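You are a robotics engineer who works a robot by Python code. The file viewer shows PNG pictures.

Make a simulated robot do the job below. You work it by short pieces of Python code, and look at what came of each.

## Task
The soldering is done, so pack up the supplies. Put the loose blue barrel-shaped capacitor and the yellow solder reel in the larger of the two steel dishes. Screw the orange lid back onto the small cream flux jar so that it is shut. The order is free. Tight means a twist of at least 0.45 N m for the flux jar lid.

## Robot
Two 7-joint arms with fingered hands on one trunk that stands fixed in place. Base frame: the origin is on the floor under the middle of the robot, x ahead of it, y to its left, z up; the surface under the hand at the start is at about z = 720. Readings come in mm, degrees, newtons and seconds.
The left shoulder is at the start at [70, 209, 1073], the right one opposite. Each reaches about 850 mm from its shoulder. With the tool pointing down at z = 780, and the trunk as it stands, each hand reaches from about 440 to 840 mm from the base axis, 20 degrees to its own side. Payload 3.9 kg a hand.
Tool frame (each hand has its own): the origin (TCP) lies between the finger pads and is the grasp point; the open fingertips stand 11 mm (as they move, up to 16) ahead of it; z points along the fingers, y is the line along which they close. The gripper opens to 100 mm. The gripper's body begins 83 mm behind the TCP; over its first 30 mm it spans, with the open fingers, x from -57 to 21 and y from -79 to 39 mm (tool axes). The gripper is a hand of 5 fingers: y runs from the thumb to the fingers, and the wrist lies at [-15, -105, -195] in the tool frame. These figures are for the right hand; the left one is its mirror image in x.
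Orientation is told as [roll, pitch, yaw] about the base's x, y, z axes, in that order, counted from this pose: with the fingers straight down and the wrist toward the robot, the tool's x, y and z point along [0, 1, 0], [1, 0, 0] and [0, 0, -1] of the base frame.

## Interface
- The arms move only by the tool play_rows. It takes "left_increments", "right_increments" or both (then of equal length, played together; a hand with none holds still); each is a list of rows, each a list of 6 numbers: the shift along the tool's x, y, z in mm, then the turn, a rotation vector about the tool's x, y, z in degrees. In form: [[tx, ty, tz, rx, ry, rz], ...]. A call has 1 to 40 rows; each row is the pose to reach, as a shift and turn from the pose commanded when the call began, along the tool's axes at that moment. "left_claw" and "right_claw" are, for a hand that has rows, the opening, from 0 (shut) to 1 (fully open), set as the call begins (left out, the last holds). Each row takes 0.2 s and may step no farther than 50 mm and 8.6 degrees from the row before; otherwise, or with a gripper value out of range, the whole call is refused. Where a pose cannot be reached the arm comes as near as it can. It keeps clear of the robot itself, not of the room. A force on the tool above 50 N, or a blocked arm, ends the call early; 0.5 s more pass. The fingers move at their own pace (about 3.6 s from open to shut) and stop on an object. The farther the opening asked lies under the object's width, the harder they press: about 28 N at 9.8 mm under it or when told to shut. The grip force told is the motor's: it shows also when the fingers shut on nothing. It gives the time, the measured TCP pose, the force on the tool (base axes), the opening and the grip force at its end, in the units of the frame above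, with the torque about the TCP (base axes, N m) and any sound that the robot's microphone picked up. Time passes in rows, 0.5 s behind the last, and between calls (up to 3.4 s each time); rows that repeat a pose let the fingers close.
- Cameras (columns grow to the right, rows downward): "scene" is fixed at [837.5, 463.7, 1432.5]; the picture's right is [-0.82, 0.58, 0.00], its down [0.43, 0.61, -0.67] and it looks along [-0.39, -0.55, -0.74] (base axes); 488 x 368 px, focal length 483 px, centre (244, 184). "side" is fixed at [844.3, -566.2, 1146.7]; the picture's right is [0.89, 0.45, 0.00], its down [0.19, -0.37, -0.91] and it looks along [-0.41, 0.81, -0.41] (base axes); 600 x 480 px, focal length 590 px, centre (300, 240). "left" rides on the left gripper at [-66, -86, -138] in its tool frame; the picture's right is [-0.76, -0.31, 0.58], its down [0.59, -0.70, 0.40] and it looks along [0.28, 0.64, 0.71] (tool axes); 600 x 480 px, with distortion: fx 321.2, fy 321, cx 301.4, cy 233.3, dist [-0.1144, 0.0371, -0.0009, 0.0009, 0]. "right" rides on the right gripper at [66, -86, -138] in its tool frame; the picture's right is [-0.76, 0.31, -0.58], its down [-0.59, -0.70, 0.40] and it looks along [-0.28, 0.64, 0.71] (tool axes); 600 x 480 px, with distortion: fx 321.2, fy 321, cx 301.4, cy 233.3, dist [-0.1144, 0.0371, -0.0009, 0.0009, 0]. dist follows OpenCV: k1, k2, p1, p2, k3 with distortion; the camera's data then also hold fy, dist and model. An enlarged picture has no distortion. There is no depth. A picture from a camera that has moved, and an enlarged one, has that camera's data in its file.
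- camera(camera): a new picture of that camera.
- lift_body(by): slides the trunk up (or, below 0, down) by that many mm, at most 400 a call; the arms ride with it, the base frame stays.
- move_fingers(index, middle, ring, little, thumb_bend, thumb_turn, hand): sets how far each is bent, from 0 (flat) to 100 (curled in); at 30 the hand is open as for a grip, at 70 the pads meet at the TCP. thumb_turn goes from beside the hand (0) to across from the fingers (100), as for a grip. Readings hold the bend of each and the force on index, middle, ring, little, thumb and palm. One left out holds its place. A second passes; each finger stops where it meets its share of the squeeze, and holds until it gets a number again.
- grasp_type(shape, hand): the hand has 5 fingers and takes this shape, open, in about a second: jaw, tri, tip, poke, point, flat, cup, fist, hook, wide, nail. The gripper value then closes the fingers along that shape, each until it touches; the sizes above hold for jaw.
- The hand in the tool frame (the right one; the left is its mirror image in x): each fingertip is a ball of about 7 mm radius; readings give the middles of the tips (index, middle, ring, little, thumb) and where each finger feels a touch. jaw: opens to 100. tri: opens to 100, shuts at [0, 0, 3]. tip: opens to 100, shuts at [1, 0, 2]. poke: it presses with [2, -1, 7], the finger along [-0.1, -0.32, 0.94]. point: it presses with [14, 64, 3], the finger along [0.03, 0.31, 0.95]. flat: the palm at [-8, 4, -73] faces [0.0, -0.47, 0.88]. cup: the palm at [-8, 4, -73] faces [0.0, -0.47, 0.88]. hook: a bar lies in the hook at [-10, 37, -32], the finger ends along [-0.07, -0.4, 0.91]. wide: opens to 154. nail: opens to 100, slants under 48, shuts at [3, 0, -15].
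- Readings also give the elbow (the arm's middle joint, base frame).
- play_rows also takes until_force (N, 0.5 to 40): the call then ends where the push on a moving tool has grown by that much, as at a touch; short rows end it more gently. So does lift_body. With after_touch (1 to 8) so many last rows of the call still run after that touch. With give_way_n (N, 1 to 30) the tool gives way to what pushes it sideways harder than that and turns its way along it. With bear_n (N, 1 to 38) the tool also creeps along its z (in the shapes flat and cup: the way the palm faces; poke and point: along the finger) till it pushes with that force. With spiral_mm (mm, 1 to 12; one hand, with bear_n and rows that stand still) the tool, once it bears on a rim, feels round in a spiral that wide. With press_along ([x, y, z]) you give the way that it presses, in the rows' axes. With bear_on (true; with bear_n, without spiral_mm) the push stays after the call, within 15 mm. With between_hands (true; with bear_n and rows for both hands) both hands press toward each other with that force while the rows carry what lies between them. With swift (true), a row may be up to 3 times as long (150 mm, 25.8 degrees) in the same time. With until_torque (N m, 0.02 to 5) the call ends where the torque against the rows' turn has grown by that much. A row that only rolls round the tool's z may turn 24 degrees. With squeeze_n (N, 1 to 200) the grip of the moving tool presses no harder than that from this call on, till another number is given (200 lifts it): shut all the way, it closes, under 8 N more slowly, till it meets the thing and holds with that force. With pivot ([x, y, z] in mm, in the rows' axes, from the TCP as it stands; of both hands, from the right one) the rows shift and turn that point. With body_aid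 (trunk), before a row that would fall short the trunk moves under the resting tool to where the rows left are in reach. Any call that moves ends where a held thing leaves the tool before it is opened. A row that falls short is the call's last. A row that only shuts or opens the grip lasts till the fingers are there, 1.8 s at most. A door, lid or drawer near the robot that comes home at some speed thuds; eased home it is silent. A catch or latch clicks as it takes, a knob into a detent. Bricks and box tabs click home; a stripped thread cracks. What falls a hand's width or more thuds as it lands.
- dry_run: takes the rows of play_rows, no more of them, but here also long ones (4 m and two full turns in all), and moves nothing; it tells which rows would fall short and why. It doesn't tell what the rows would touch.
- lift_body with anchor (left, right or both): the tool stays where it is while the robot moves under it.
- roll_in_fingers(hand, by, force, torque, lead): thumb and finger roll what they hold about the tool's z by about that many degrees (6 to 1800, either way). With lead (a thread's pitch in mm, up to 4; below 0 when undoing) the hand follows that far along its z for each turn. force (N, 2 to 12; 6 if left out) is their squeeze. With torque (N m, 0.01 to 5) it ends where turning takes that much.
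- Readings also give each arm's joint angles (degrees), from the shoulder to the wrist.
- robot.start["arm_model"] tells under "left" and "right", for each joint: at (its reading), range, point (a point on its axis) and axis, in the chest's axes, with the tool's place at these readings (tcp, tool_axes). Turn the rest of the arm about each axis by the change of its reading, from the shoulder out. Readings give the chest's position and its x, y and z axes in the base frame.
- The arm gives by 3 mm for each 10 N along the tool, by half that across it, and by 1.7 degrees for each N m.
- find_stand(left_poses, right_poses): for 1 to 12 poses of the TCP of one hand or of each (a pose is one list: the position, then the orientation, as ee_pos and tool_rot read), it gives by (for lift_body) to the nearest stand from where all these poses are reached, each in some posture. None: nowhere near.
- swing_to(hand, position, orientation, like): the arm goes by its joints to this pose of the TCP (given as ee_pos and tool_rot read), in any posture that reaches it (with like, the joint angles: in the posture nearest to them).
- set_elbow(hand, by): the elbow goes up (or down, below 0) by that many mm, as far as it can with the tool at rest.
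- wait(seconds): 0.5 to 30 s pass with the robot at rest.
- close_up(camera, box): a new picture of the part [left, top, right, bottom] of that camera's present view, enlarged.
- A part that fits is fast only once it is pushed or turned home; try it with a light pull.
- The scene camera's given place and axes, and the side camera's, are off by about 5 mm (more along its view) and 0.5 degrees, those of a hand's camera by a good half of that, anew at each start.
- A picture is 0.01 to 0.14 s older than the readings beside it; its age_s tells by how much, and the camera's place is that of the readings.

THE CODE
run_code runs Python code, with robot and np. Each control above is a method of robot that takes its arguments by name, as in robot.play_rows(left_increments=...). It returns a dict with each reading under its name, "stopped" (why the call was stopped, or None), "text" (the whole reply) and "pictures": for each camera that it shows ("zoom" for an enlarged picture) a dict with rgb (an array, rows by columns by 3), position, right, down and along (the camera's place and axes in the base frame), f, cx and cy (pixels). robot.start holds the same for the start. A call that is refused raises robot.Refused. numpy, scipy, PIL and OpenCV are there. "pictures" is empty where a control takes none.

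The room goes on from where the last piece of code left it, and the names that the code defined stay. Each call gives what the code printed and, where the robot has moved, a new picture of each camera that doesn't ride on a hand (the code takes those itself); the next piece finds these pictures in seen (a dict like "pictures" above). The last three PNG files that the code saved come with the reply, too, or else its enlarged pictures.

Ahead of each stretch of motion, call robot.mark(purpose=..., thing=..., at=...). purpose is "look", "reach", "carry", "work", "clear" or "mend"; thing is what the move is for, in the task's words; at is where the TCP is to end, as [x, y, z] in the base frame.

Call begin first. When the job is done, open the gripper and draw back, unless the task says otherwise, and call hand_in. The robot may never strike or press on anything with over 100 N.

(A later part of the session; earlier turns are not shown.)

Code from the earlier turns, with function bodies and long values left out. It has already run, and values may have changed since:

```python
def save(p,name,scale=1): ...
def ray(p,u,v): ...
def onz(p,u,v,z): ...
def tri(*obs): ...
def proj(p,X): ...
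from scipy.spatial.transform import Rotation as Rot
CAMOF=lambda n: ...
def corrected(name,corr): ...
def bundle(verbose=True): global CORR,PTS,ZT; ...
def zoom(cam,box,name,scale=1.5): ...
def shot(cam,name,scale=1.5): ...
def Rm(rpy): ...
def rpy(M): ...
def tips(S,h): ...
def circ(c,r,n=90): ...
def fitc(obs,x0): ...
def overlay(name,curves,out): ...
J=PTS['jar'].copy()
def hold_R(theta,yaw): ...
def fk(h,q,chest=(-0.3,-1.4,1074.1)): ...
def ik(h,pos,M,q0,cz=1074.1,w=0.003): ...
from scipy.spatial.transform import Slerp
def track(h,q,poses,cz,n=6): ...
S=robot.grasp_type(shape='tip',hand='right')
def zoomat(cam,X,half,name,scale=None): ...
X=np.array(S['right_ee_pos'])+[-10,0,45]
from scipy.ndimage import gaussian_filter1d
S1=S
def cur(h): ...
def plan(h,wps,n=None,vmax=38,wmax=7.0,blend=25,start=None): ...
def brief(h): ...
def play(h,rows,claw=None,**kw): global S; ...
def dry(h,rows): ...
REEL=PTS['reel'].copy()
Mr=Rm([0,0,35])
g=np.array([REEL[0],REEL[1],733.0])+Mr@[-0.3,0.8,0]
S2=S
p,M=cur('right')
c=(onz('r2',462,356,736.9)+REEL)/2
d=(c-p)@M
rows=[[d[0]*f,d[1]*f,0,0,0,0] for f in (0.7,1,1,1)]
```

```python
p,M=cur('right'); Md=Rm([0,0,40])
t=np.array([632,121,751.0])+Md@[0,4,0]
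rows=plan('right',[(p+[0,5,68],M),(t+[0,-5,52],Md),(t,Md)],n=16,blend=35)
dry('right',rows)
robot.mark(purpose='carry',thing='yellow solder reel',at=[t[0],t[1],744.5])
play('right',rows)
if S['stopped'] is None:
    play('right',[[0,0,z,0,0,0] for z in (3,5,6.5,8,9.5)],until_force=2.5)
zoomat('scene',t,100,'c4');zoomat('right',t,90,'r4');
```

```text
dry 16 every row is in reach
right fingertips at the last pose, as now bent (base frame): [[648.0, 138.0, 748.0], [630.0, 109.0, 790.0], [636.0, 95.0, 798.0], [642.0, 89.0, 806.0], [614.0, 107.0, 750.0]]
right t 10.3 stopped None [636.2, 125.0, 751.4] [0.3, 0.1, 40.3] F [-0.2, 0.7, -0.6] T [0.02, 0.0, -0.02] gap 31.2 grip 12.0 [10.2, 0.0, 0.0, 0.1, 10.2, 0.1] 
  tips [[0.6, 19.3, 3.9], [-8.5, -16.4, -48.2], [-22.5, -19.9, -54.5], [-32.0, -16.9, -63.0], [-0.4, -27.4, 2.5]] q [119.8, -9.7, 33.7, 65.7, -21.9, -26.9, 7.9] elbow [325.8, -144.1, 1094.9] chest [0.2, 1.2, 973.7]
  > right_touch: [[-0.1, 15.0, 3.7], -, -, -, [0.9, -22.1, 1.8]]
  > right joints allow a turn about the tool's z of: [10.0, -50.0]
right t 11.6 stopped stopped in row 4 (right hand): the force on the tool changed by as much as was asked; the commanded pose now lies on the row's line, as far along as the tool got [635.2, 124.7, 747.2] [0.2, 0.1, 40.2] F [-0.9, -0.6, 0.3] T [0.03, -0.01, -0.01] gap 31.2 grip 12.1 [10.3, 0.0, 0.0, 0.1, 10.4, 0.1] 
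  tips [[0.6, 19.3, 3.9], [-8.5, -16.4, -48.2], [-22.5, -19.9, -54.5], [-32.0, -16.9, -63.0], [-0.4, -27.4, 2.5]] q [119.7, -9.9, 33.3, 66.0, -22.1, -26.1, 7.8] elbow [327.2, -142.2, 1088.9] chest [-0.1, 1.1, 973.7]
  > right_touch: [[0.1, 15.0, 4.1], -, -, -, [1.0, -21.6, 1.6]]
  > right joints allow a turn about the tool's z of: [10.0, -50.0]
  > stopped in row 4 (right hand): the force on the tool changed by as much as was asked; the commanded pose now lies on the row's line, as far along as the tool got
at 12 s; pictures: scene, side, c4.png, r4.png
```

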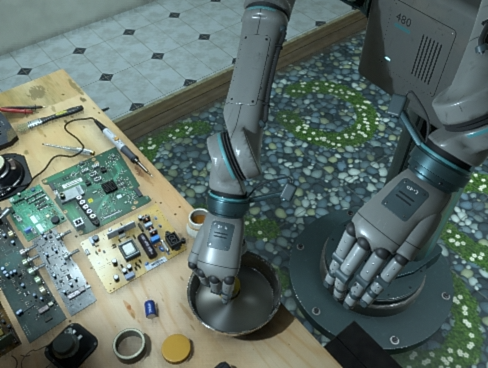

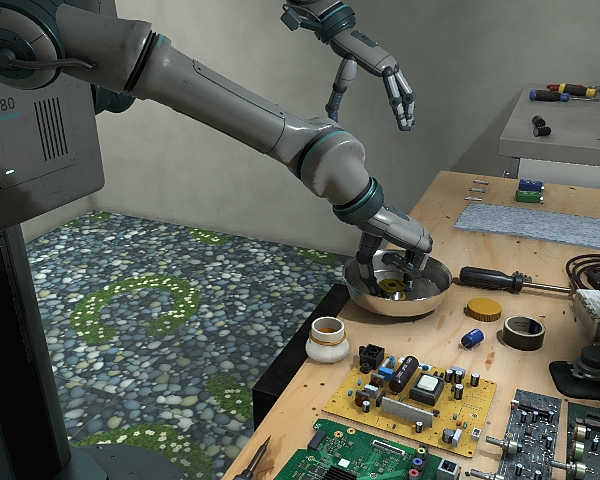

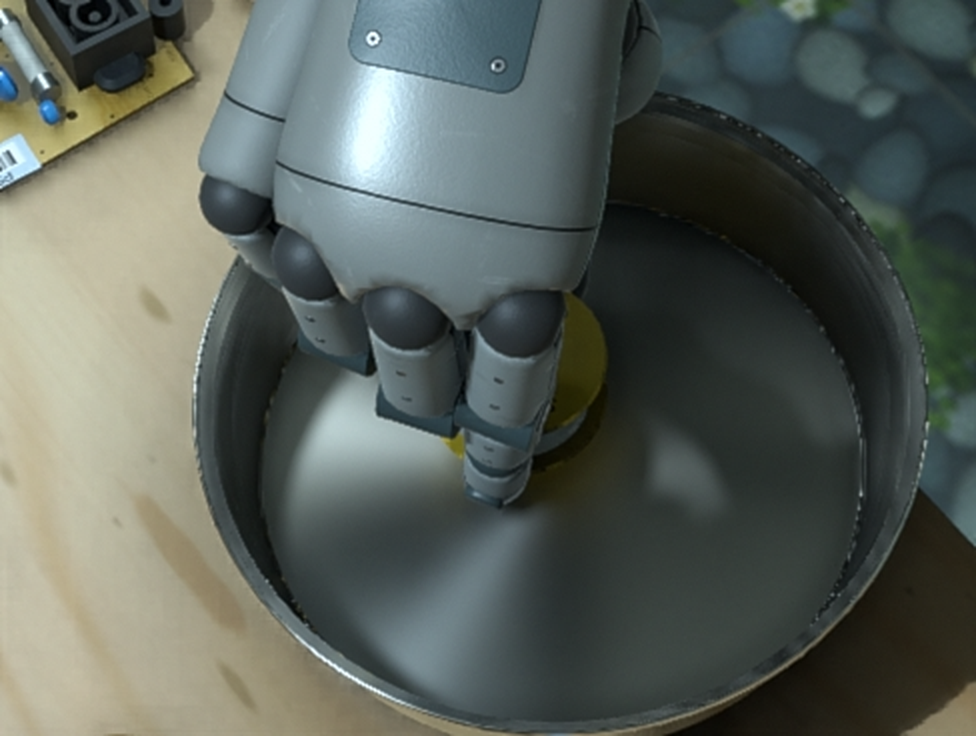

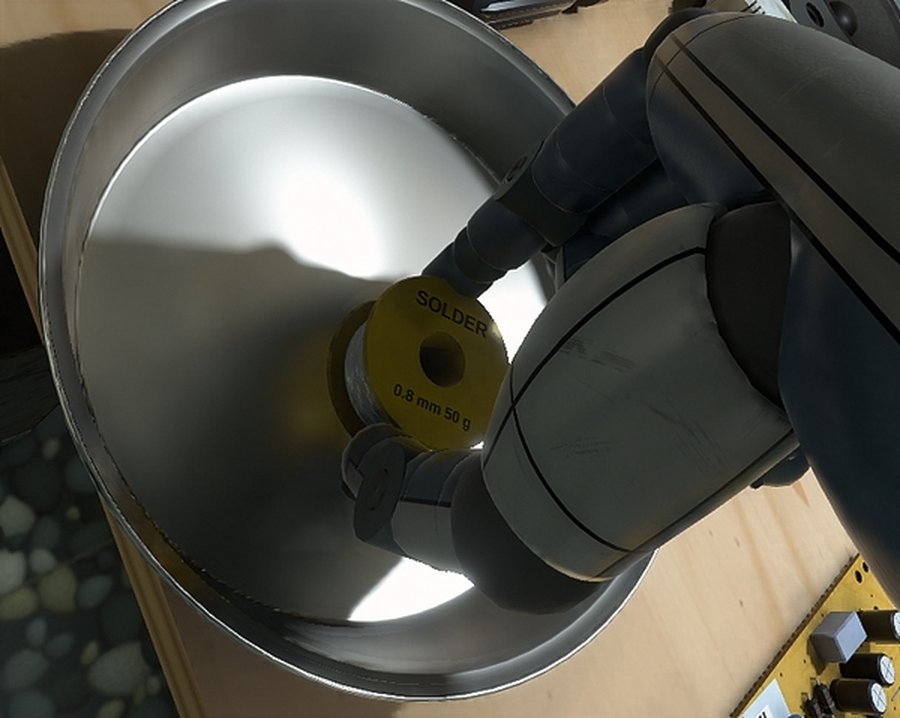

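```python
S4=S
print(S['right_bend'])
p,M=cur('right')
zoomat('side',p+[-10,-10,50],85,'s4')
def ontool(name,u,v,x,St,h='right'):
    p=np.array(St[h+'_ee_pos']);M=Rm(St[h+'_tool_rot']); o,d=ray(name,u,v); o=(o-p)@M; d=d@M
    return (o+d*(x-o[0])/d[0]).round(1)
def tritool(St,*obs,h='right'):
    X,e=tri(*obs); return ((X-np.array(St[h+'_ee_pos']))@Rm(St[h+'_tool_rot'])).round(1),e
print('MCP idx',tritool(S1,('sH1',614,221),('cH1',374,347)))
print('MCP mid',tritool(S1,('sH1',585,257),('cH1',311,305)))
print('MCP ring',tritool(S1,('sH1',521,286),('cH1',281,248)))
print('MCP lit',tritool(S1,('sH1',444,307),('cH1',272,192)))
print('thumb MCP',tritool(S1,('sH1',322,293),('cH1',650,297)))
print('thumb IP',ontool('sH1',274,417,-8,S1),ontool('cH1',722,394,9,S1))
print('idx PIP',ontool('sH1',643,410,0,S1),ontool('cH1',349,523,16,S1), tritool(S1,('sH1',663,401),('cH1',329,508)))
print('idx DIP',tritool(S1,('sH1',680,492),('cH1',308,592)))
print('open52: thumb MCP',ontool('s2',150,188,0,S2),'IP',ontool('s2',185,411,-8,S2),'tip',ontool('s2',240,474,0,S2),'little PIP',ontool('s2',597,411,-49,S2))
overlay('s4',[x[None] for x in tips(S,'right')],'o1.png')
```

```text
[59.0, 100.0, 100.0, 100.0, 55.0, 100.0]
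MCP idx (array([ 13.2,  26.9, -77.7]), [0.2, 0.2])
MCP mid (array([ -8.2,  29.8, -77.5]), [0.3, 0.3])
MCP ring (array([-29.4,  24.7, -78.1]), [0.4, 0.4])
MCP lit (array([-47.7,  16. , -79.2]), [0.3, 0.3])
thumb MCP (array([  3. , -48.9, -50.2]), [0.5, 0.5])
thumb IP [ -8.  -59.4 -19.1] [  9.  -61.7 -19. ]
idx PIP [  0.   39.8 -36.6] [ 16.   41.6 -38.6] (array([  6.6,  41.6, -36.4]), [0.3, 0.3])
idx DIP (array([  3.1,  48.3, -14.3]), [0.7, 0.7])
open52: thumb MCP [ -0.  -46.8 -53.2] IP [ -8.  -43.3 -17.9] tip [  0.  -34.7   1.6] little PIP [-49.   12.4 -43.9]
at 12 s; pictures: s4.png, o1.png
```

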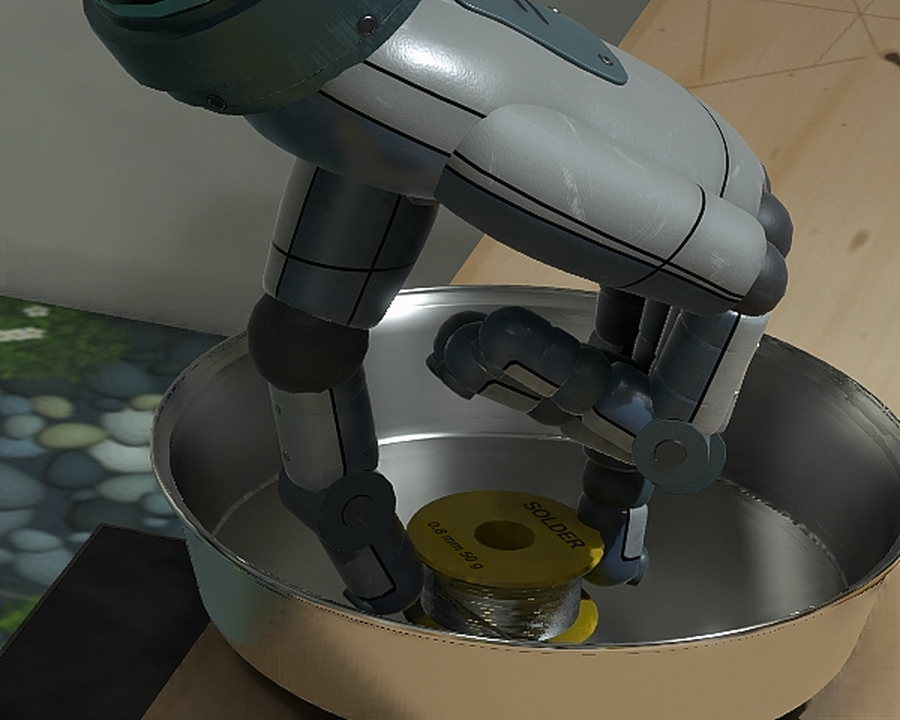

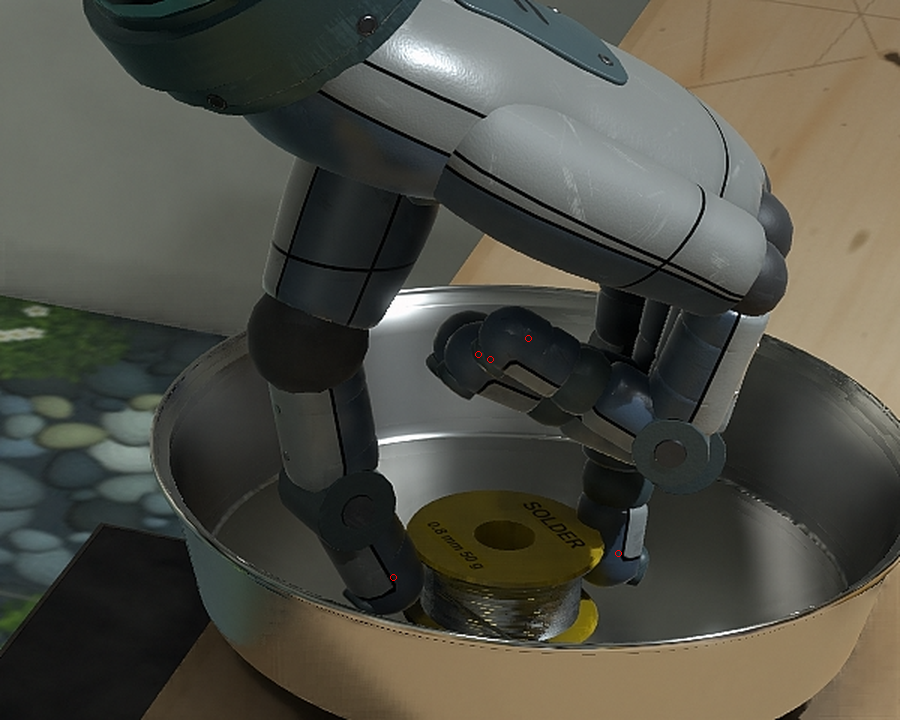

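```python
print('PIP87',ontool('sH1',578,465,-18,S1),ontool('sH1',503,472,-35,S1),ontool('sH1',437,463,-50,S1))
def chain(pts,rs,n=8):
    out=[]
    for a,b,ra,rb in zip(pts[:-1],pts[1:],rs[:-1],rs[1:]):
        for s in np.linspace(0,1,n): out.append(np.r_[np.array(a)*(1-s)+np.array(b)*s,ra*(1-s)+rb*s])
    return out
def handmodel(gap,shape='tip',left=False):
    y=gap/2+7; f=(gap-54)/46
    D={}
    D['idx']=chain([(0.3,y,4.8-5.6*max(f,0)**2),(3,33+15*f,-10-4*f),(6.6,33+8.6*f,-34),(13,27,-78)],[7,7.5,10,10])
    D['thumb']=chain([(0,-y,2.7),(0,-43.3-17*f,-18),(2,-47,-52),(5,-45,-85)],[8,10,11,15])
    if shape=='tip': D['mid']=chain([(-9,-11,-31),(-9,4,-29),(-9,27,-31),(-8,30,-77.5)],[7,7.5,10,10])
    else: D['mid']=chain([(-10,y,7),(-10,35+15*f,-8),(-9,36+8.6*f,-31),(-8,30,-77.5)],[7,7.5,10,10])
    D['ring']=chain([(-24.8,-15,-35),(-25,0,-33),(-27,22,-34),(-29,25,-78)],[7,7.5,10.5,10])
    D['lit']=chain([(-36,-13,-40),(-38,0,-41),(-42,14,-44),(-48,16,-79)],[7,7,10,10])
    D['palm']=chain([(8,22,-85),(0,-50,-130)],[14,22])+chain([(-44,12,-85),(-30,-50,-130)],[14,22])+chain([(-15,-62,-138),(-15,-105,-195)],[36,45])
    D['cam']=chain([(68,-91,-144),(74,-104,-158),(20,-80,-160)],[17,17,8])
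    D={k:np.array(v) for k,v in D.items()}
    if left:
        for v in D.values(): v[:,0]*=-1
    return D
def world(D,p,M): return {k:np.c_[v[:,:3]@M.T+p,v[:,3]] for k,v in D.items()}
def tableclear(W):
    o={}
    for k,v in W.items():
        dx=(580.8-0.055*v[:,1])-v[:,0]; dz=v[:,2]-720
        d=np.where((dx>0)&(dz>0),np.hypot(dx,dz),np.maximum(dx,dz))-v[:,3]; o[k]=round(d.min(),1)
    return o
def handclear(A,B):
    best=(1e9,)
    for k,a in A.items():
        for l,b in B.items():
            d=(np.linalg.norm(a[:,None,:3]-b[None,:,:3],axis=2)-a[:,None,3]-b[None,:,3]).min()
            if d<best[0]: best=(round(float(d),1),k,l)
    return best
for th in (10,15,20,25):
    for yw in (10,20,30,40):
        Mh=hold_R(th,yw); ph=np.array([J[0],J[1],730.5])-Mh@[0,0,3.7]
        W=world(handmodel(52),ph,Mh); tc=tableclear(W)
        hc=[handclear(W,world(handmodel(54,'tri',True),np.array([J[0],J[1],758]),Rm([0,0,y])))[0] for y in (60,30,0,-30,-45,-60,-75,-90)]
        print(th,yw,{k:float(tc[k]) for k in ('mid','ring','lit')},hc)
```

```text
PIP87 [-18.   31.4 -29.2] [-35.   21.2 -33.7] [-50.   13.3 -41.9]
10 10 {'mid': 7.0, 'ring': 11.3, 'lit': 25.1} [-0.2, 6.4, 12.6, 11.0, 7.7, 6.3, 7.4, 4.1]
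10 20 {'mid': 2.0, 'ring': 6.0, 'lit': 20.8} [0.4, 11.0, 12.9, 8.5, 6.4, 6.8, 5.3, 1.7]
10 30 {'mid': -1.9, 'ring': -0.3, 'lit': 15.0} [2.6, 12.5, 14.0, 6.9, 6.4, 6.4, 2.9, -0.1]
10 40 {'mid': -2.3, 'ring': -7.4, 'lit': 7.9} [6.4, 12.6, 11.0, 6.3, 7.4, 4.1, 0.8, -1.2]
15 10 {'mid': 8.7, 'ring': 12.8, 'lit': 27.8} [-2.6, 4.7, 9.6, 9.3, 6.0, 5.0, 6.6, 2.7]
15 20 {'mid': 4.3, 'ring': 7.5, 'lit': 23.3} [-2.0, 9.1, 9.8, 6.7, 5.1, 5.8, 4.2, -0.1]
15 30 {'mid': 1.1, 'ring': 1.1, 'lit': 17.4} [0.6, 9.5, 11.0, 5.5, 5.3, 5.6, 1.4, -2.3]
15 40 {'mid': 0.8, 'ring': -6.1, 'lit': 10.0} [4.7, 9.6, 9.3, 5.0, 6.6, 2.7, -1.3, -3.2]
20 10 {'mid': 10.5, 'ring': 14.1, 'lit': 30.0} [-5.0, 2.9, 6.5, 7.7, 4.3, 3.7, 5.7, 1.2]
20 20 {'mid': 6.7, 'ring': 8.7, 'lit': 25.5} [-4.0, 6.2, 6.7, 5.1, 3.7, 4.8, 3.0, -1.9]
20 30 {'mid': 4.1, 'ring': 2.3, 'lit': 19.4} [-1.1, 6.5, 8.1, 4.0, 4.1, 4.6, -0.4, -4.6]
20 40 {'mid': 3.9, 'ring': -5.1, 'lit': 11.8} [2.9, 6.5, 7.7, 3.7, 5.7, 1.2, -3.4, -5.5]
25 10 {'mid': 12.4, 'ring': 15.1, 'lit': 31.8} [-7.2, 0.6, 3.5, 6.4, 2.7, 2.3, 4.6, -0.3]
25 20 {'mid': 9.1, 'ring': 9.7, 'lit': 27.2} [-6.0, 3.2, 3.6, 3.6, 2.3, 3.5, 1.5, -4.0]
25 30 {'mid': 7.1, 'ring': 3.2, 'lit': 21.0} [-3.3, 3.5, 5.1, 2.2, 2.8, 3.4, -2.2, -6.9]
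25 40 {'mid': 7.0, 'ring': -4.1, 'lit': 13.3} [0.6, 3.5, 6.4, 2.3, 4.6, -0.3, -5.5, -7.4]
at 12 s; pictures: none, as the robot has not moved
```

```python
shot('side','S5',1);shot('scene','C5',1)
print('black box corner',tri(('S5',253,389),('C5',354,321)))
Mh=hold_R(15,15); ph=np.array([J[0],J[1],730.5])-Mh@[0,0,3.7]
pre=ph-Mh[:,2]*48+[0,0,3]
p,M=cur('right')
Mm=Slerp([0,1],Rot.from_matrix([M,Mh]))(0.85).as_matrix()
rows=[[0]*6]*2+plan('right',[(p+[0,0,62],M),(pre+[-12,10,45],Mm),(pre,Mh)],n=30,blend=35)
a=np.array(rows); print(np.linalg.norm(np.diff(a[:,:3],axis=0),axis=1).max(),np.linalg.norm(np.diff(a[:,3:],axis=0),axis=1).max())
dry('right',rows)
def poses(h,rows):
    p,M=cur(h); return [(p+M@r[:3],M@Rot.from_rotvec(r[3:],degrees=True).as_matrix()) for r in np.array(rows,float)]
for pp,MM in poses('right',rows)[::2]:
    W=world(handmodel(70),pp,MM); print(pp.round(0),rpy(MM).round(0),min(tableclear(W).values()),(pp+MM@[-15,-105,-195]).round(0),handclear(W,world(handmodel(100,'tri',True),*cur('left'))))
```

```text
black box corner (array([350.1, 196.8, 418. ]), [0.1, 0.1])
15.39163152495537 7.044468610193389
dry 32 every row is in reach
right fingertips at the last pose, as now bent (base frame): [[559.0, -48.0, 747.0], [498.0, -28.0, 752.0], [488.0, -27.0, 739.0], [479.0, -32.0, 732.0], [545.0, -4.0, 746.0]]
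[635. 125. 747.] [ 0.  0. 40.] 16.0 [565.  45. 942.] (141.5, 'cam', 'thumb')
[635. 125. 750.] [ 0.  0. 40.] 18.5 [565.  45. 945.] (141.2, 'cam', 'thumb')
[635. 125. 769.] [ 0.  0. 40.] 37.4 [565.  45. 964.] (139.7, 'cam', 'thumb')
[634. 124. 799.] [ 1. -0. 40.] 68.1 [563.  43. 993.] (128.5, 'cam', 'cam')
[628. 114. 808.] [ 3. -4. 34.] 74.1 [544.  25. 993.] (127.2, 'cam', 'cam')
[619.  99. 806.] [  8. -10.  25.] 68.5 [514.   2. 976.] (137.5, 'cam', 'cam')
[608.  83. 804.] [ 15. -15.  15.] 63.4 [480. -18. 955.] (150.7, 'cam', 'cam')
[596.  65. 802.] [ 24. -19.   2.] 61.4 [444. -33. 932.] (165.5, 'cam', 'cam')
[583.  46. 800.] [ 33. -21. -12.] 62.4 [409. -40. 907.] (180.3, 'cam', 'cam')
[571.  28. 798.] [ 44. -21. -26.] 65.6 [378. -40. 883.] (193.8, 'cam', 'cam')
[559.  10. 796.] [ 53. -18. -39.] 70.0 [353. -35. 863.] (205.3, 'cam', 'cam')
[548.  -7. 794.] [ 61. -14. -50.] 74.7 [334. -26. 847.] (214.4, 'cam', 'cam')
[541. -20. 789.] [ 67. -10. -60.] 70.4 [323. -14. 834.] (222.1, 'cam', 'cam')
[544. -26. 771.] [ 71.  -6. -67.] 50.7 [328.   1. 810.] (231.7, 'cam', 'cam')
[548. -29. 756.] [ 74.  -2. -72.] 34.6 [334.  13. 793.] (236.8, 'cam', 'thumb')
[550. -31. 748.] [ 75.  -0. -75.] 26.4 [337.  20. 784.] (236.6, 'cam', 'thumb')
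at 12 s; pictures: scene, side, S5.png, C5.png
```

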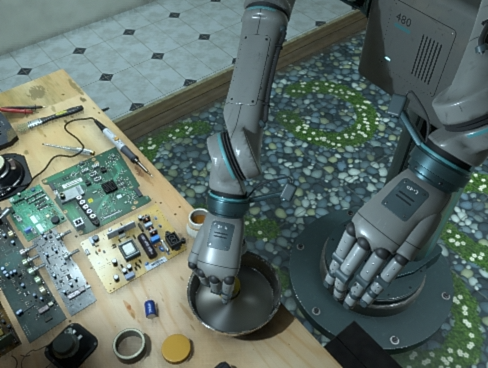

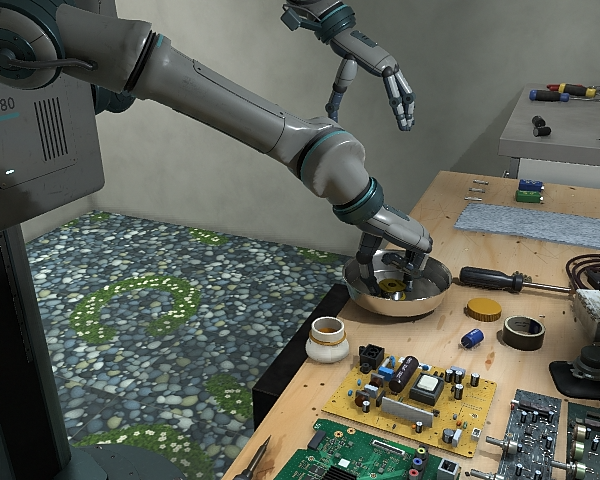

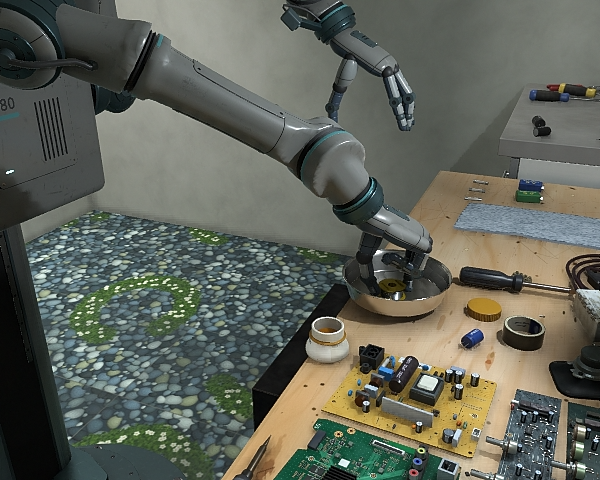

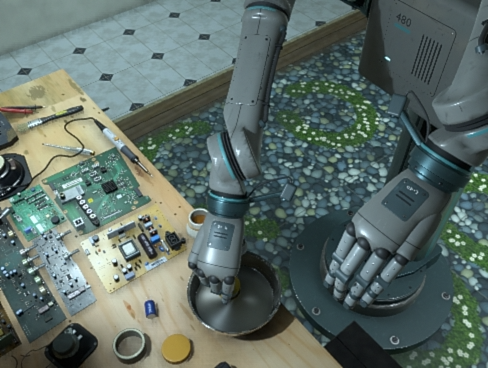

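```python
up=p+[0,0,52]
robot.mark(purpose='clear',thing='yellow solder reel',at=list(up))
play('right',[[0]*6]*2+plan('right',[(up,M)],n=5),claw=0.52)
if S['stopped'] is None:
    rows=plan('right',[(pre+[-8,10,40],Mm),(pre,Mh)],n=25,blend=35)
    a=np.array(rows); print(np.linalg.norm(np.diff(a[:,3:],axis=0),axis=1).max())
    r=dry('right',rows)
    if 'every row' in r['text']:
        robot.mark(purpose='reach',thing='cream flux jar',at=list(ph))
        play('right',rows,claw=0.68)
print(S['right_bend'])
zoomat('side',pre+[0,0,10],110,'s6');zoomat('scene',pre+[30,60,0],150,'c6');zoomat('right',J+[0,0,-15],80,'r6');
```

```text
right t 14.2 stopped None [634.0, 124.4, 800.8] [0.2, 0.1, 40.2] F [-0.3, -1.3, -0.2] T [0.03, -0.02, 0.02] gap 54.2 grip 0.1 [0.0, 0.0, 0.1, 0.1, 0.0, 0.1] 
  tips [[0.1, 33.8, 3.5], [-9.1, -11.7, -31.8], [-24.0, -17.0, -40.8], [-32.4, -16.8, -49.3], [-0.6, -33.2, 2.4]] q [124.8, -8.2, 35.9, 66.4, -19.2, -32.3, 8.7] elbow [314.7, -148.7, 1116.4] chest [-0.1, 1.1, 973.7]
  > right joints allow a turn about the tool's z of: [10.0, -50.0]
7.7760315714379615
dry 25 every row is in reach
right fingertips at the last pose, as now bent (base frame): [[563.0, -62.0, 744.0], [516.0, -28.0, 745.0], [503.0, -26.0, 732.0], [493.0, -30.0, 726.0], [545.0, 3.0, 744.0]]
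right t 19.6 stopped None [551.5, -31.6, 745.9] [75.0, 0.1, -74.9] F [-0.5, 0.6, 0.4] T [0.0, 0.01, 0.02] gap 60.7 grip 0.1 [0.0, 0.1, 0.1, 0.0, 0.0, 0.0] 
  tips [[0.1, 40.9, 3.0], [-9.1, -11.7, -31.8], [-24.0, -17.0, -40.8], [-32.4, -16.8, -49.3], [0.1, -41.3, 2.9]] q [118.0, -11.7, 33.3, 111.8, 13.5, 111.0, 23.1] elbow [329.3, -133.0, 1084.6] chest [0.7, -0.4, 973.4]
  > right joints allow a turn about the tool's z of: [340.0, -10.0]
[44.0, 91.0, 93.0, 96.0, 42.0, 100.0]
at 23 s; pictures: scene, side, s6.png, c6.png, r6.png
```

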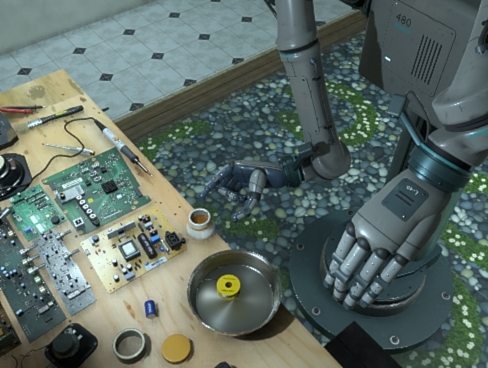

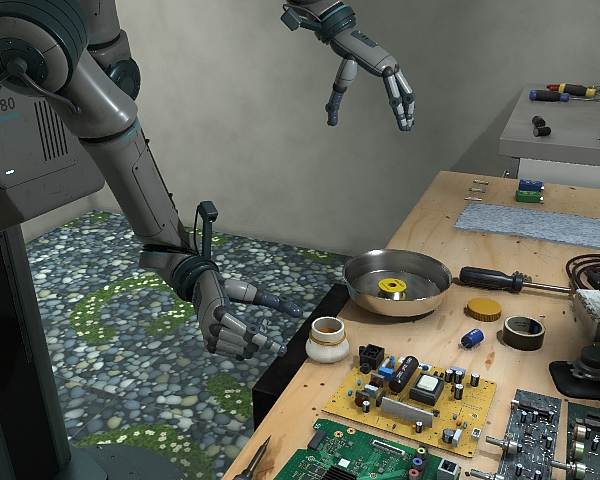

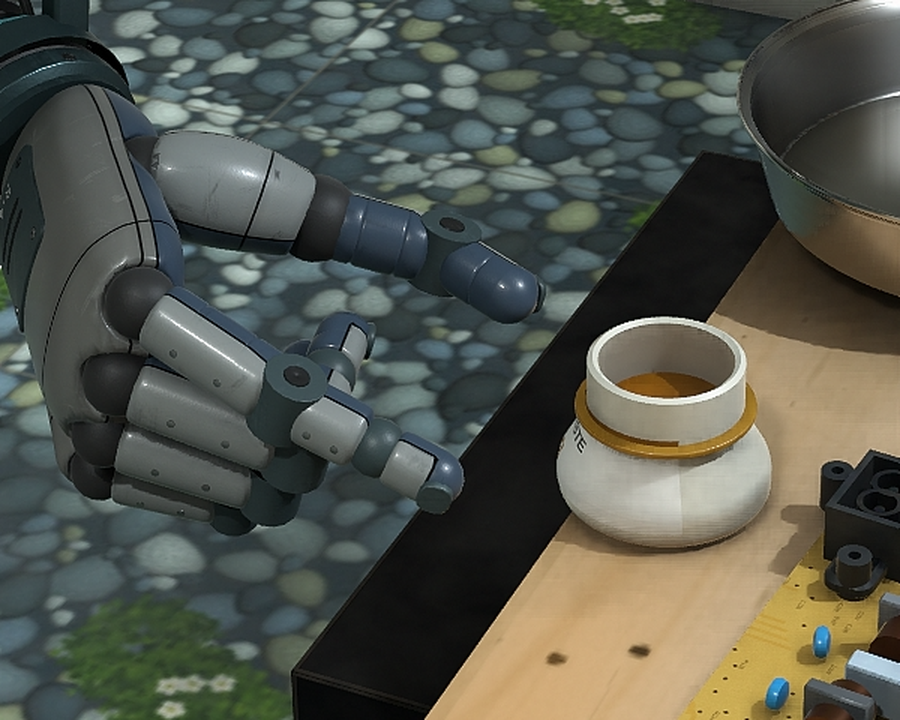

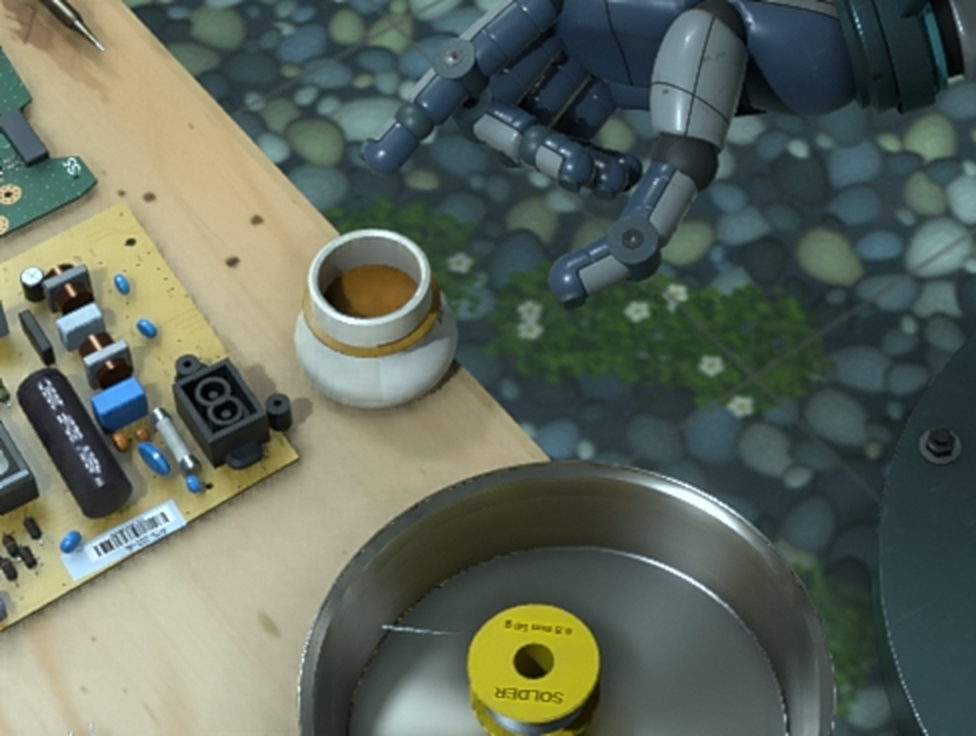

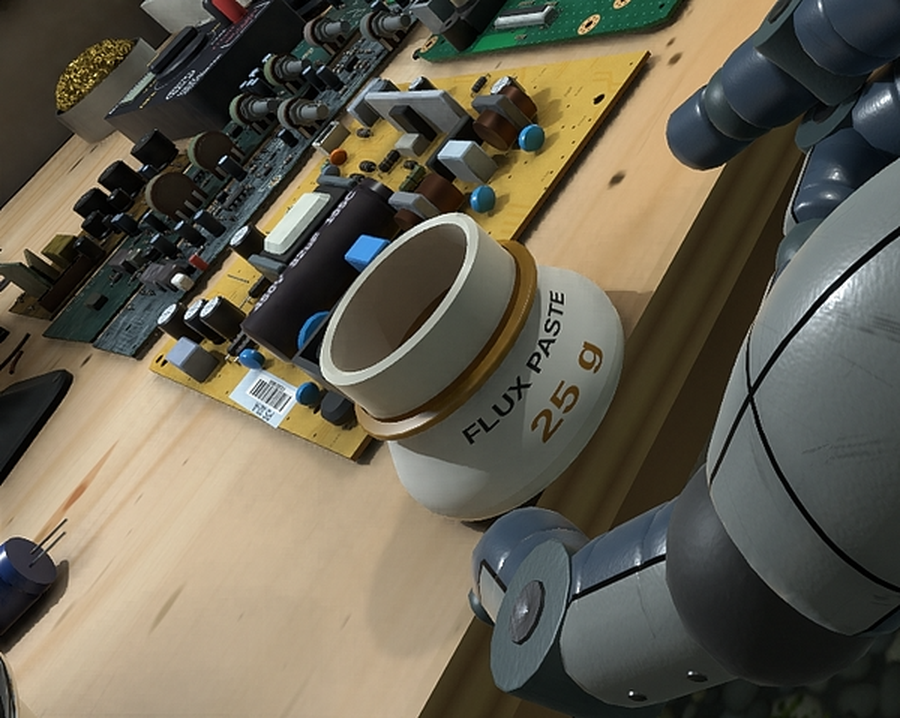

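```python
S6=S
print(tips(S,'right')[[0,4]].round(1), tri(('s6',438,478),('c6',381,155)), tri(('s6',510,295),('c6',573,277)))
print('jar by hand cam',onz('r6',399,300,757.4),'knot',onz('r6',617,178,720))
print('reel',onz('c6',533,660,748.6))
p,M=cur('right')
rows=plan('right',[(ph+[0,0,0.3],Mh)],n=7)
r=dry('right',rows)
robot.mark(purpose='reach',thing='cream flux jar',at=list(ph))
play('right',rows,until_force=6)
print(tips(S,'right').round(1))
zoomat('side',J+[-15,0,-20],70,'s7');zoomat('scene',J+[-15,0,-20],80,'c7');zoomat('right',J+[0,0,-20],60,'r7');
```

```text
[[565.  -70.3 745.1]
 [543.5   9.  745.3]] (array([564.4, -69.4, 744.5]), [0.0, 0.0]) (array([541.6,  10.1, 744.2]), [0.5, 0.5])
jar by hand cam [601.17313859 -19.05135109 757.4       ] knot [622.53264595 -78.29729153 720.        ]
reel [630.5840383  120.44553943 748.6       ]
dry 7 every row is in reach
right fingertips at the last pose, as now bent (base frame): [[608.0, -57.0, 730.0], [560.0, -15.0, 731.0], [547.0, -14.0, 718.0], [537.0, -17.0, 712.0], [587.0, 23.0, 730.0]]
right t 27.9 stopped None [595.2, -18.3, 731.4] [75.0, 0.0, -75.3] F [1.0, 0.4, -0.5] T [0.0, 0.01, -0.01] gap 60.7 grip 0.0 [0.1, 0.0, 0.0, 0.1, 0.0, 0.0] 
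  tips [[0.1, 40.9, 3.0], [-9.1, -11.7, -31.8], [-24.0, -17.0, -40.8], [-32.4, -16.8, -49.3], [0.1, -41.3, 2.9]] q [112.6, -11.9, 32.2, 100.8, 14.0, 105.9, 20.3] elbow [339.3, -135.7, 1056.4] chest [0.7, -0.4, 973.4]
  > right joints allow a turn about the tool's z of: [340.0, -10.0]
[[608.4 -57.1 730.7]
 [560.2 -15.4 730.8]
 [546.8 -13.4 718.8]
 [536.8 -16.3 712.9]
 [587.5  22.4 730.7]]
at 31 s; pictures: scene, side, s7.png, c7.png, r7.png
```

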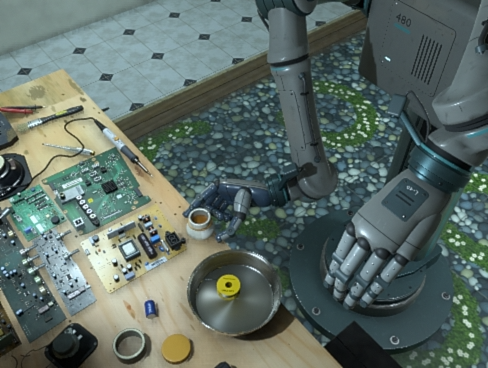

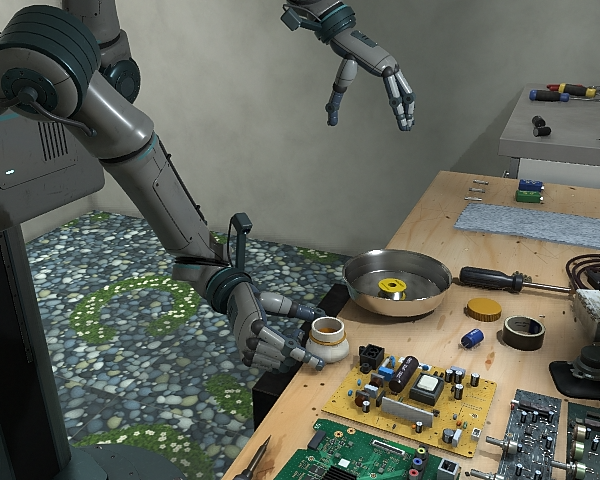

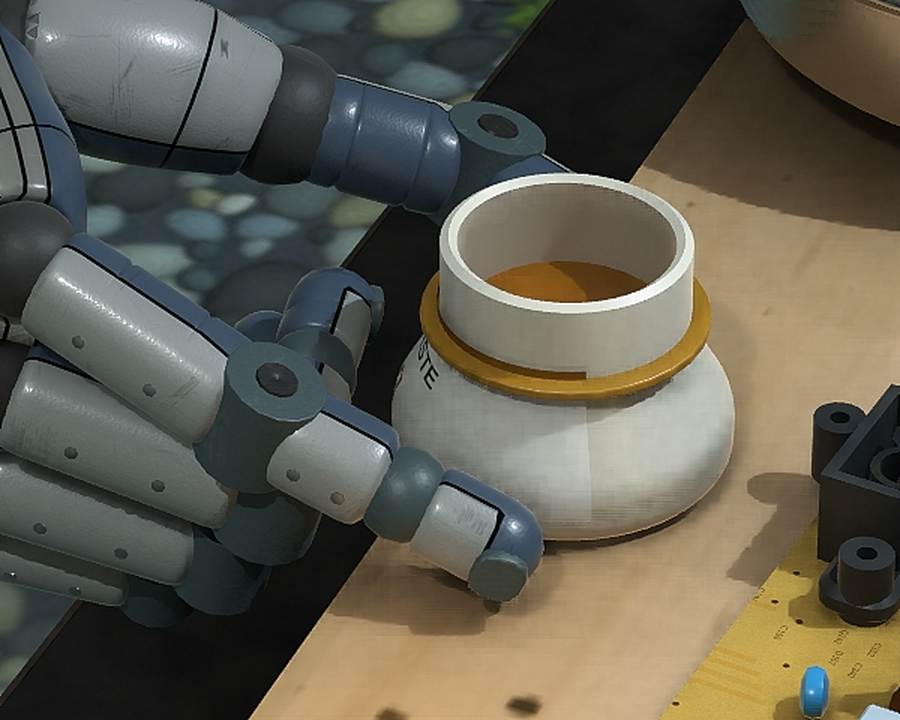

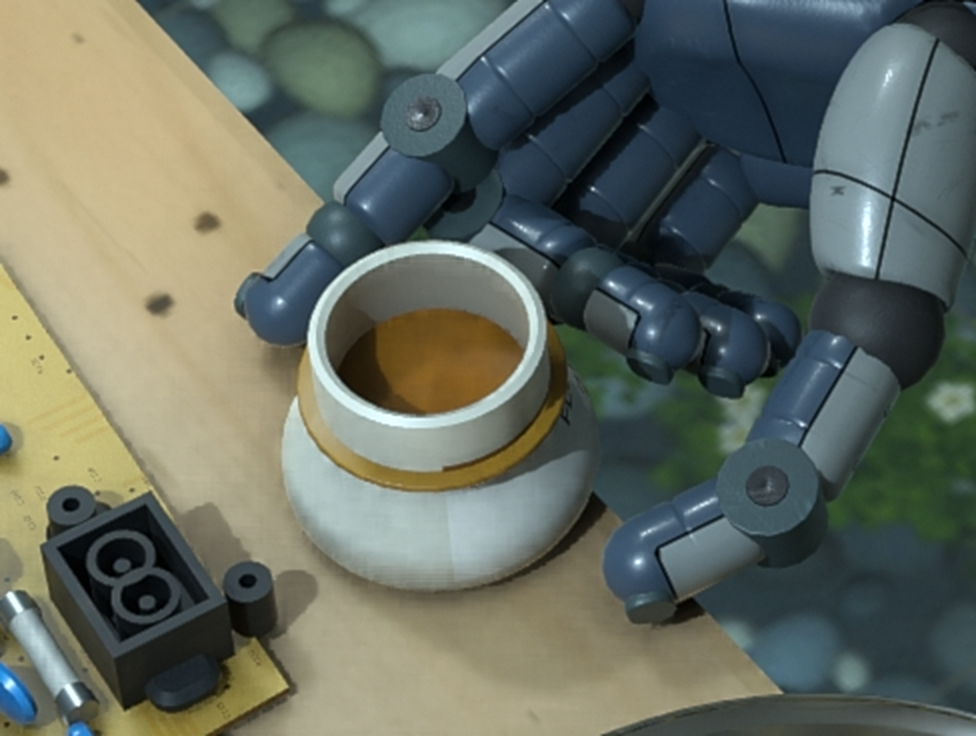

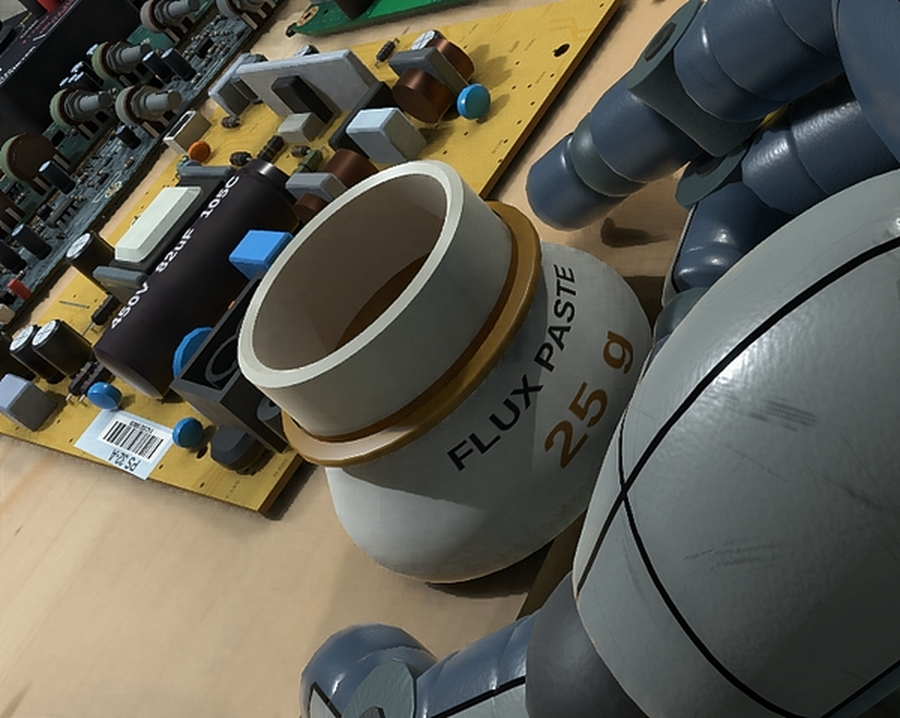

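```python
print(tri(('s7',503,543),('c7',281,309)),onz('c7',647,562,730))
p,M=cur('right'); d=np.array([2.6,-2.6,0])@M
robot.mark(purpose='reach',thing='cream flux jar',at=list(p+[2.6,-2.6,0]))
play('right',[list(d*f)+[0,0,0] for f in (0.9,1,1,1,1)],claw=0.38,squeeze_n=28)
print(S['right_bend'],tips(S,'right').round(1))
zoomat('side',J+[-15,0,-20],70,'s8');zoomat('scene',J+[-15,0,-20],80,'c8');zoomat('right',J+[0,0,-20],60,'r8');
```

```text
(array([606.9, -56.4, 730. ]), [0.0, 0.0]) [585.03071433  22.51073936 730.        ]
right t 33.4 stopped None [597.5, -21.5, 732.2] [75.1, 0.0, -75.3] F [-0.2, -0.3, 0.5] T [-0.01, -0.02, -0.02] gap 36.1 grip 6.5 [12.0, 0.0, 0.0, 0.0, 12.1, 0.1] 
  tips [[1.0, 22.5, 3.8], [-9.1, -15.3, -39.4], [-24.1, -18.0, -47.2], [-31.8, -17.1, -57.1], [1.4, -33.0, 3.1]] q [112.5, -11.4, 31.9, 100.6, 13.8, 105.4, 20.3] elbow [336.7, -136.6, 1057.6] chest [0.6, -0.4, 973.4]
  > right_touch: [[-1.4, 19.4, 4.3], -, -, -, [-0.9, -28.6, 3.8]]
  > right joints allow a turn about the tool's z of: [350.0, -10.0]
[56.0, 96.0, 97.0, 100.0, 55.0, 100.0] [[607.  -42.3 732.2]
 [554.5 -17.  733.5]
 [542.8 -17.2 721. ]
 [531.9 -21.  716.2]
 [592.4  11.3 732.8]]
at 33 s; pictures: scene, side, s8.png, c8.png, r8.png
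```

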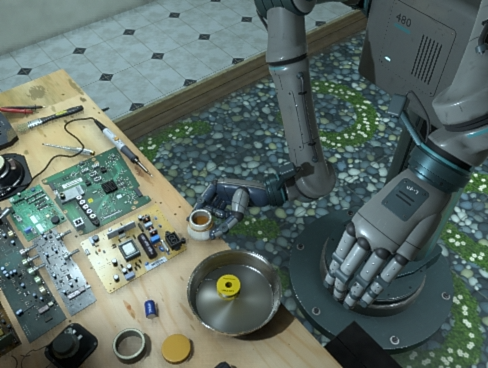

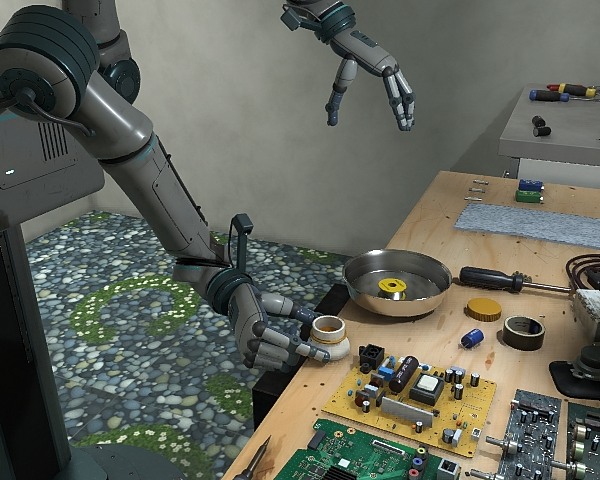

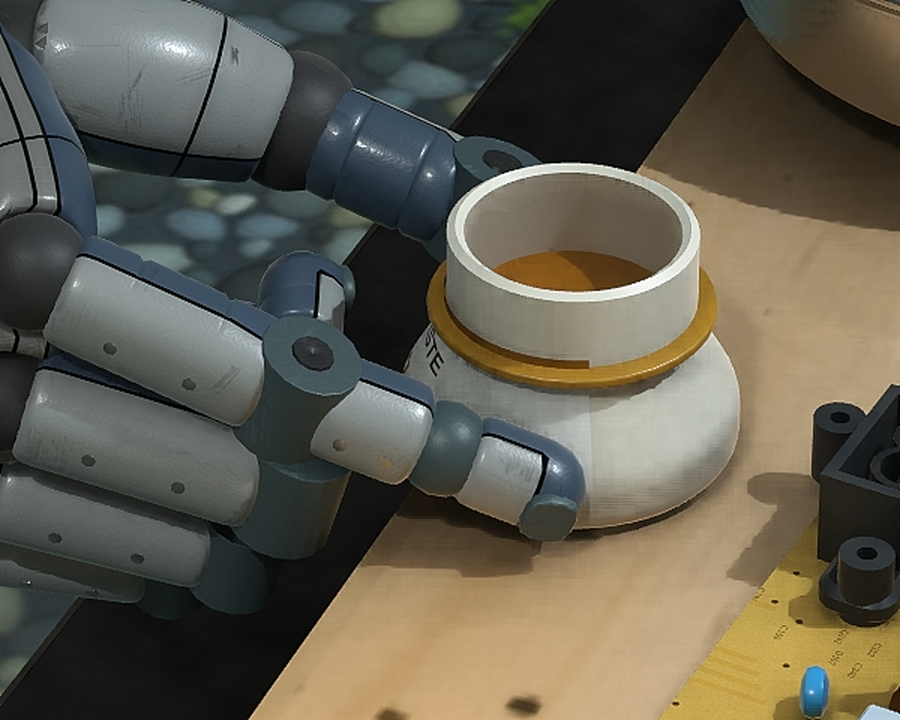

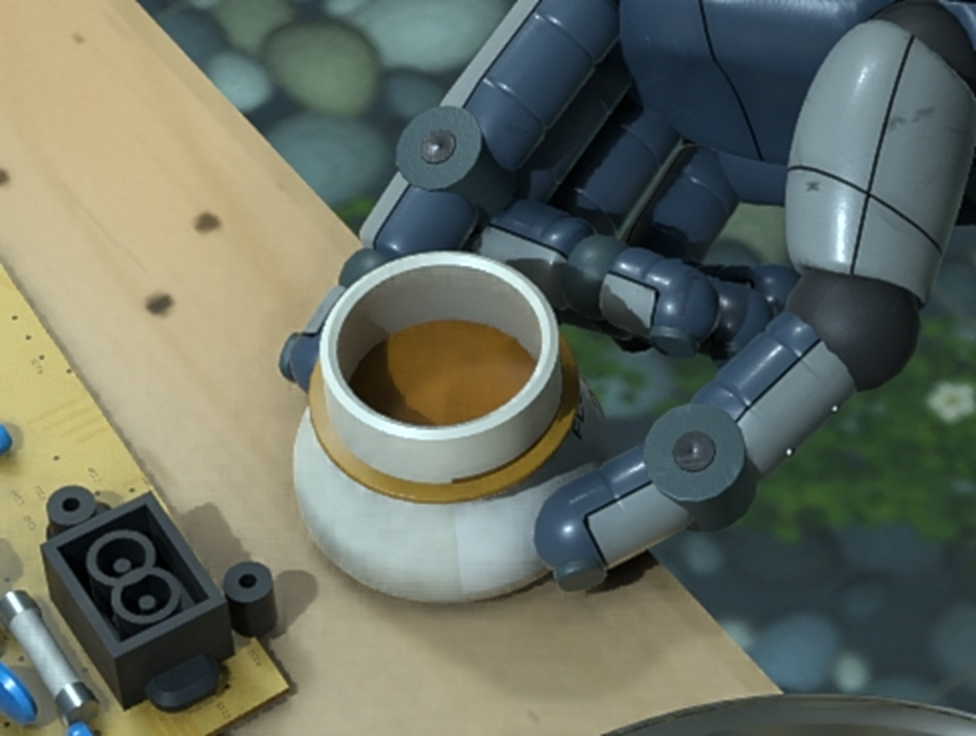

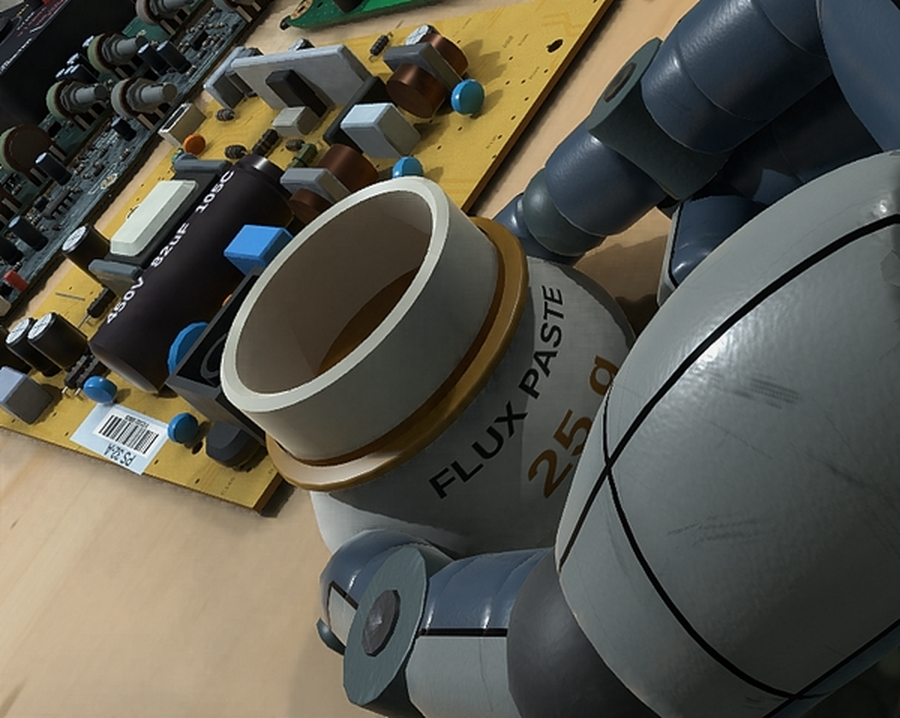

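```python
CAP=np.array([751.9,75.6,728.3]); Mc=Rm([0,0,-20]); gc=np.r_[CAP[:2],732.3]+Mc@[0,3,0]
robot.mark(purpose='reach',thing='blue capacitor',at=list(gc))
S=robot.grasp_type(shape='tip',hand='left'); brief('left')
rows=plan('left',[(gc+[-8,8,68],Mc),(gc+[0,0,22],Mc)],n=16,blend=35)
r=dry('left',rows)
if 'every row' in r['text']:
    play('left',rows,claw=0.32,right_increments=[[0]*6]*len(rows),right_claw=0.25); brief('right')
zoomat('side',CAP+[0,0,15],60,'s9');zoomat('left',CAP+[0,0,5],60,'l9');zoomat('right',J+[0,0,-20],60,'r9');
```

```text
left t 34.3 stopped None [529.4, 278.9, 930.5] [-0.1, 0.0, 4.0] F [0.0, 0.0, -1.0] T [0.03, -0.02, 0.0] gap 99.9 grip 0.1 [0.1, 0.0, 0.1, 0.1, 0.0, 0.1] 
  tips [[-0.2, 54.8, -1.1], [9.3, -11.5, -30.3], [24.3, -15.2, -34.6], [35.3, -12.6, -41.7], [-0.3, -58.0, 3.4]] q [169.6, -17.8, -23.5, 113.8, 61.8, -40.4, -36.2] elbow [146.4, 133.7, 1239.8] chest [0.5, -0.4, 973.4]
  > right_touch: [[-1.0, 18.3, 4.7], -, -, -, [-0.6, -29.4, 3.9]]
dry 16 every row is in reach
left fingertips at the last pose, as now bent (base frame): [[807.0, 56.0, 754.0], [748.0, 87.0, 783.0], [750.0, 103.0, 789.0], [755.0, 113.0, 795.0], [701.0, 95.0, 751.0]]
left t 37.8 stopped None [756.1, 75.9, 752.7] [-0.1, 0.0, -19.9] F [-0.2, 0.7, 0.5] T [0.05, 0.02, -0.01] gap 29.0 grip 0.1 [0.0, 0.0, 0.0, 0.0, 0.1, 0.0] 
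  tips [[-0.4, 22.6, 3.6], [9.4, -10.7, -32.7], [23.3, -17.4, -40.9], [32.9, -15.0, -49.2], [0.4, -24.3, 2.9]] q [112.4, -13.8, -10.9, 46.4, 46.4, -38.3, -21.4] elbow [339.6, 145.3, 1051.5] chest [0.6, -0.4, 973.4]
  > right_touch: [[-1.0, 17.8, 3.8], -, -, -, [0.1, -27.6, 4.1]]
  > left joints allow a turn about the tool's z of: [20.0, -10.0]
  > right joints allow a turn about the tool's z of: [350.0, -10.0]
right t 37.8 stopped None [597.7, -21.5, 732.6] [75.1, 0.0, -75.3] F [0.6, -0.2, 3.7] T [-0.02, -0.04, 0.01] gap 31.0 grip 17.5 [18.8, 0.0, 0.1, 0.0, 18.4, 0.0] 
  tips [[-0.1, 22.4, 3.9], [-8.3, -15.4, -49.1], [-23.2, -18.7, -54.3], [-32.3, -16.8, -62.9], [2.5, -32.5, 3.1]] q [112.6, -11.4, 31.9, 100.5, 13.7, 105.4, 20.3] elbow [336.7, -136.6, 1057.6] chest [0.6, -0.4, 973.4]
  > right_touch: [[-1.0, 17.8, 3.8], -, -, -, [0.1, -27.6, 4.1]]
  > left joints allow a turn about the tool's z of: [20.0, -10.0]
  > right joints allow a turn about the tool's z of: [350.0, -10.0]
at 38 s; pictures: scene, side, s9.png, l9.png, r9.png
```

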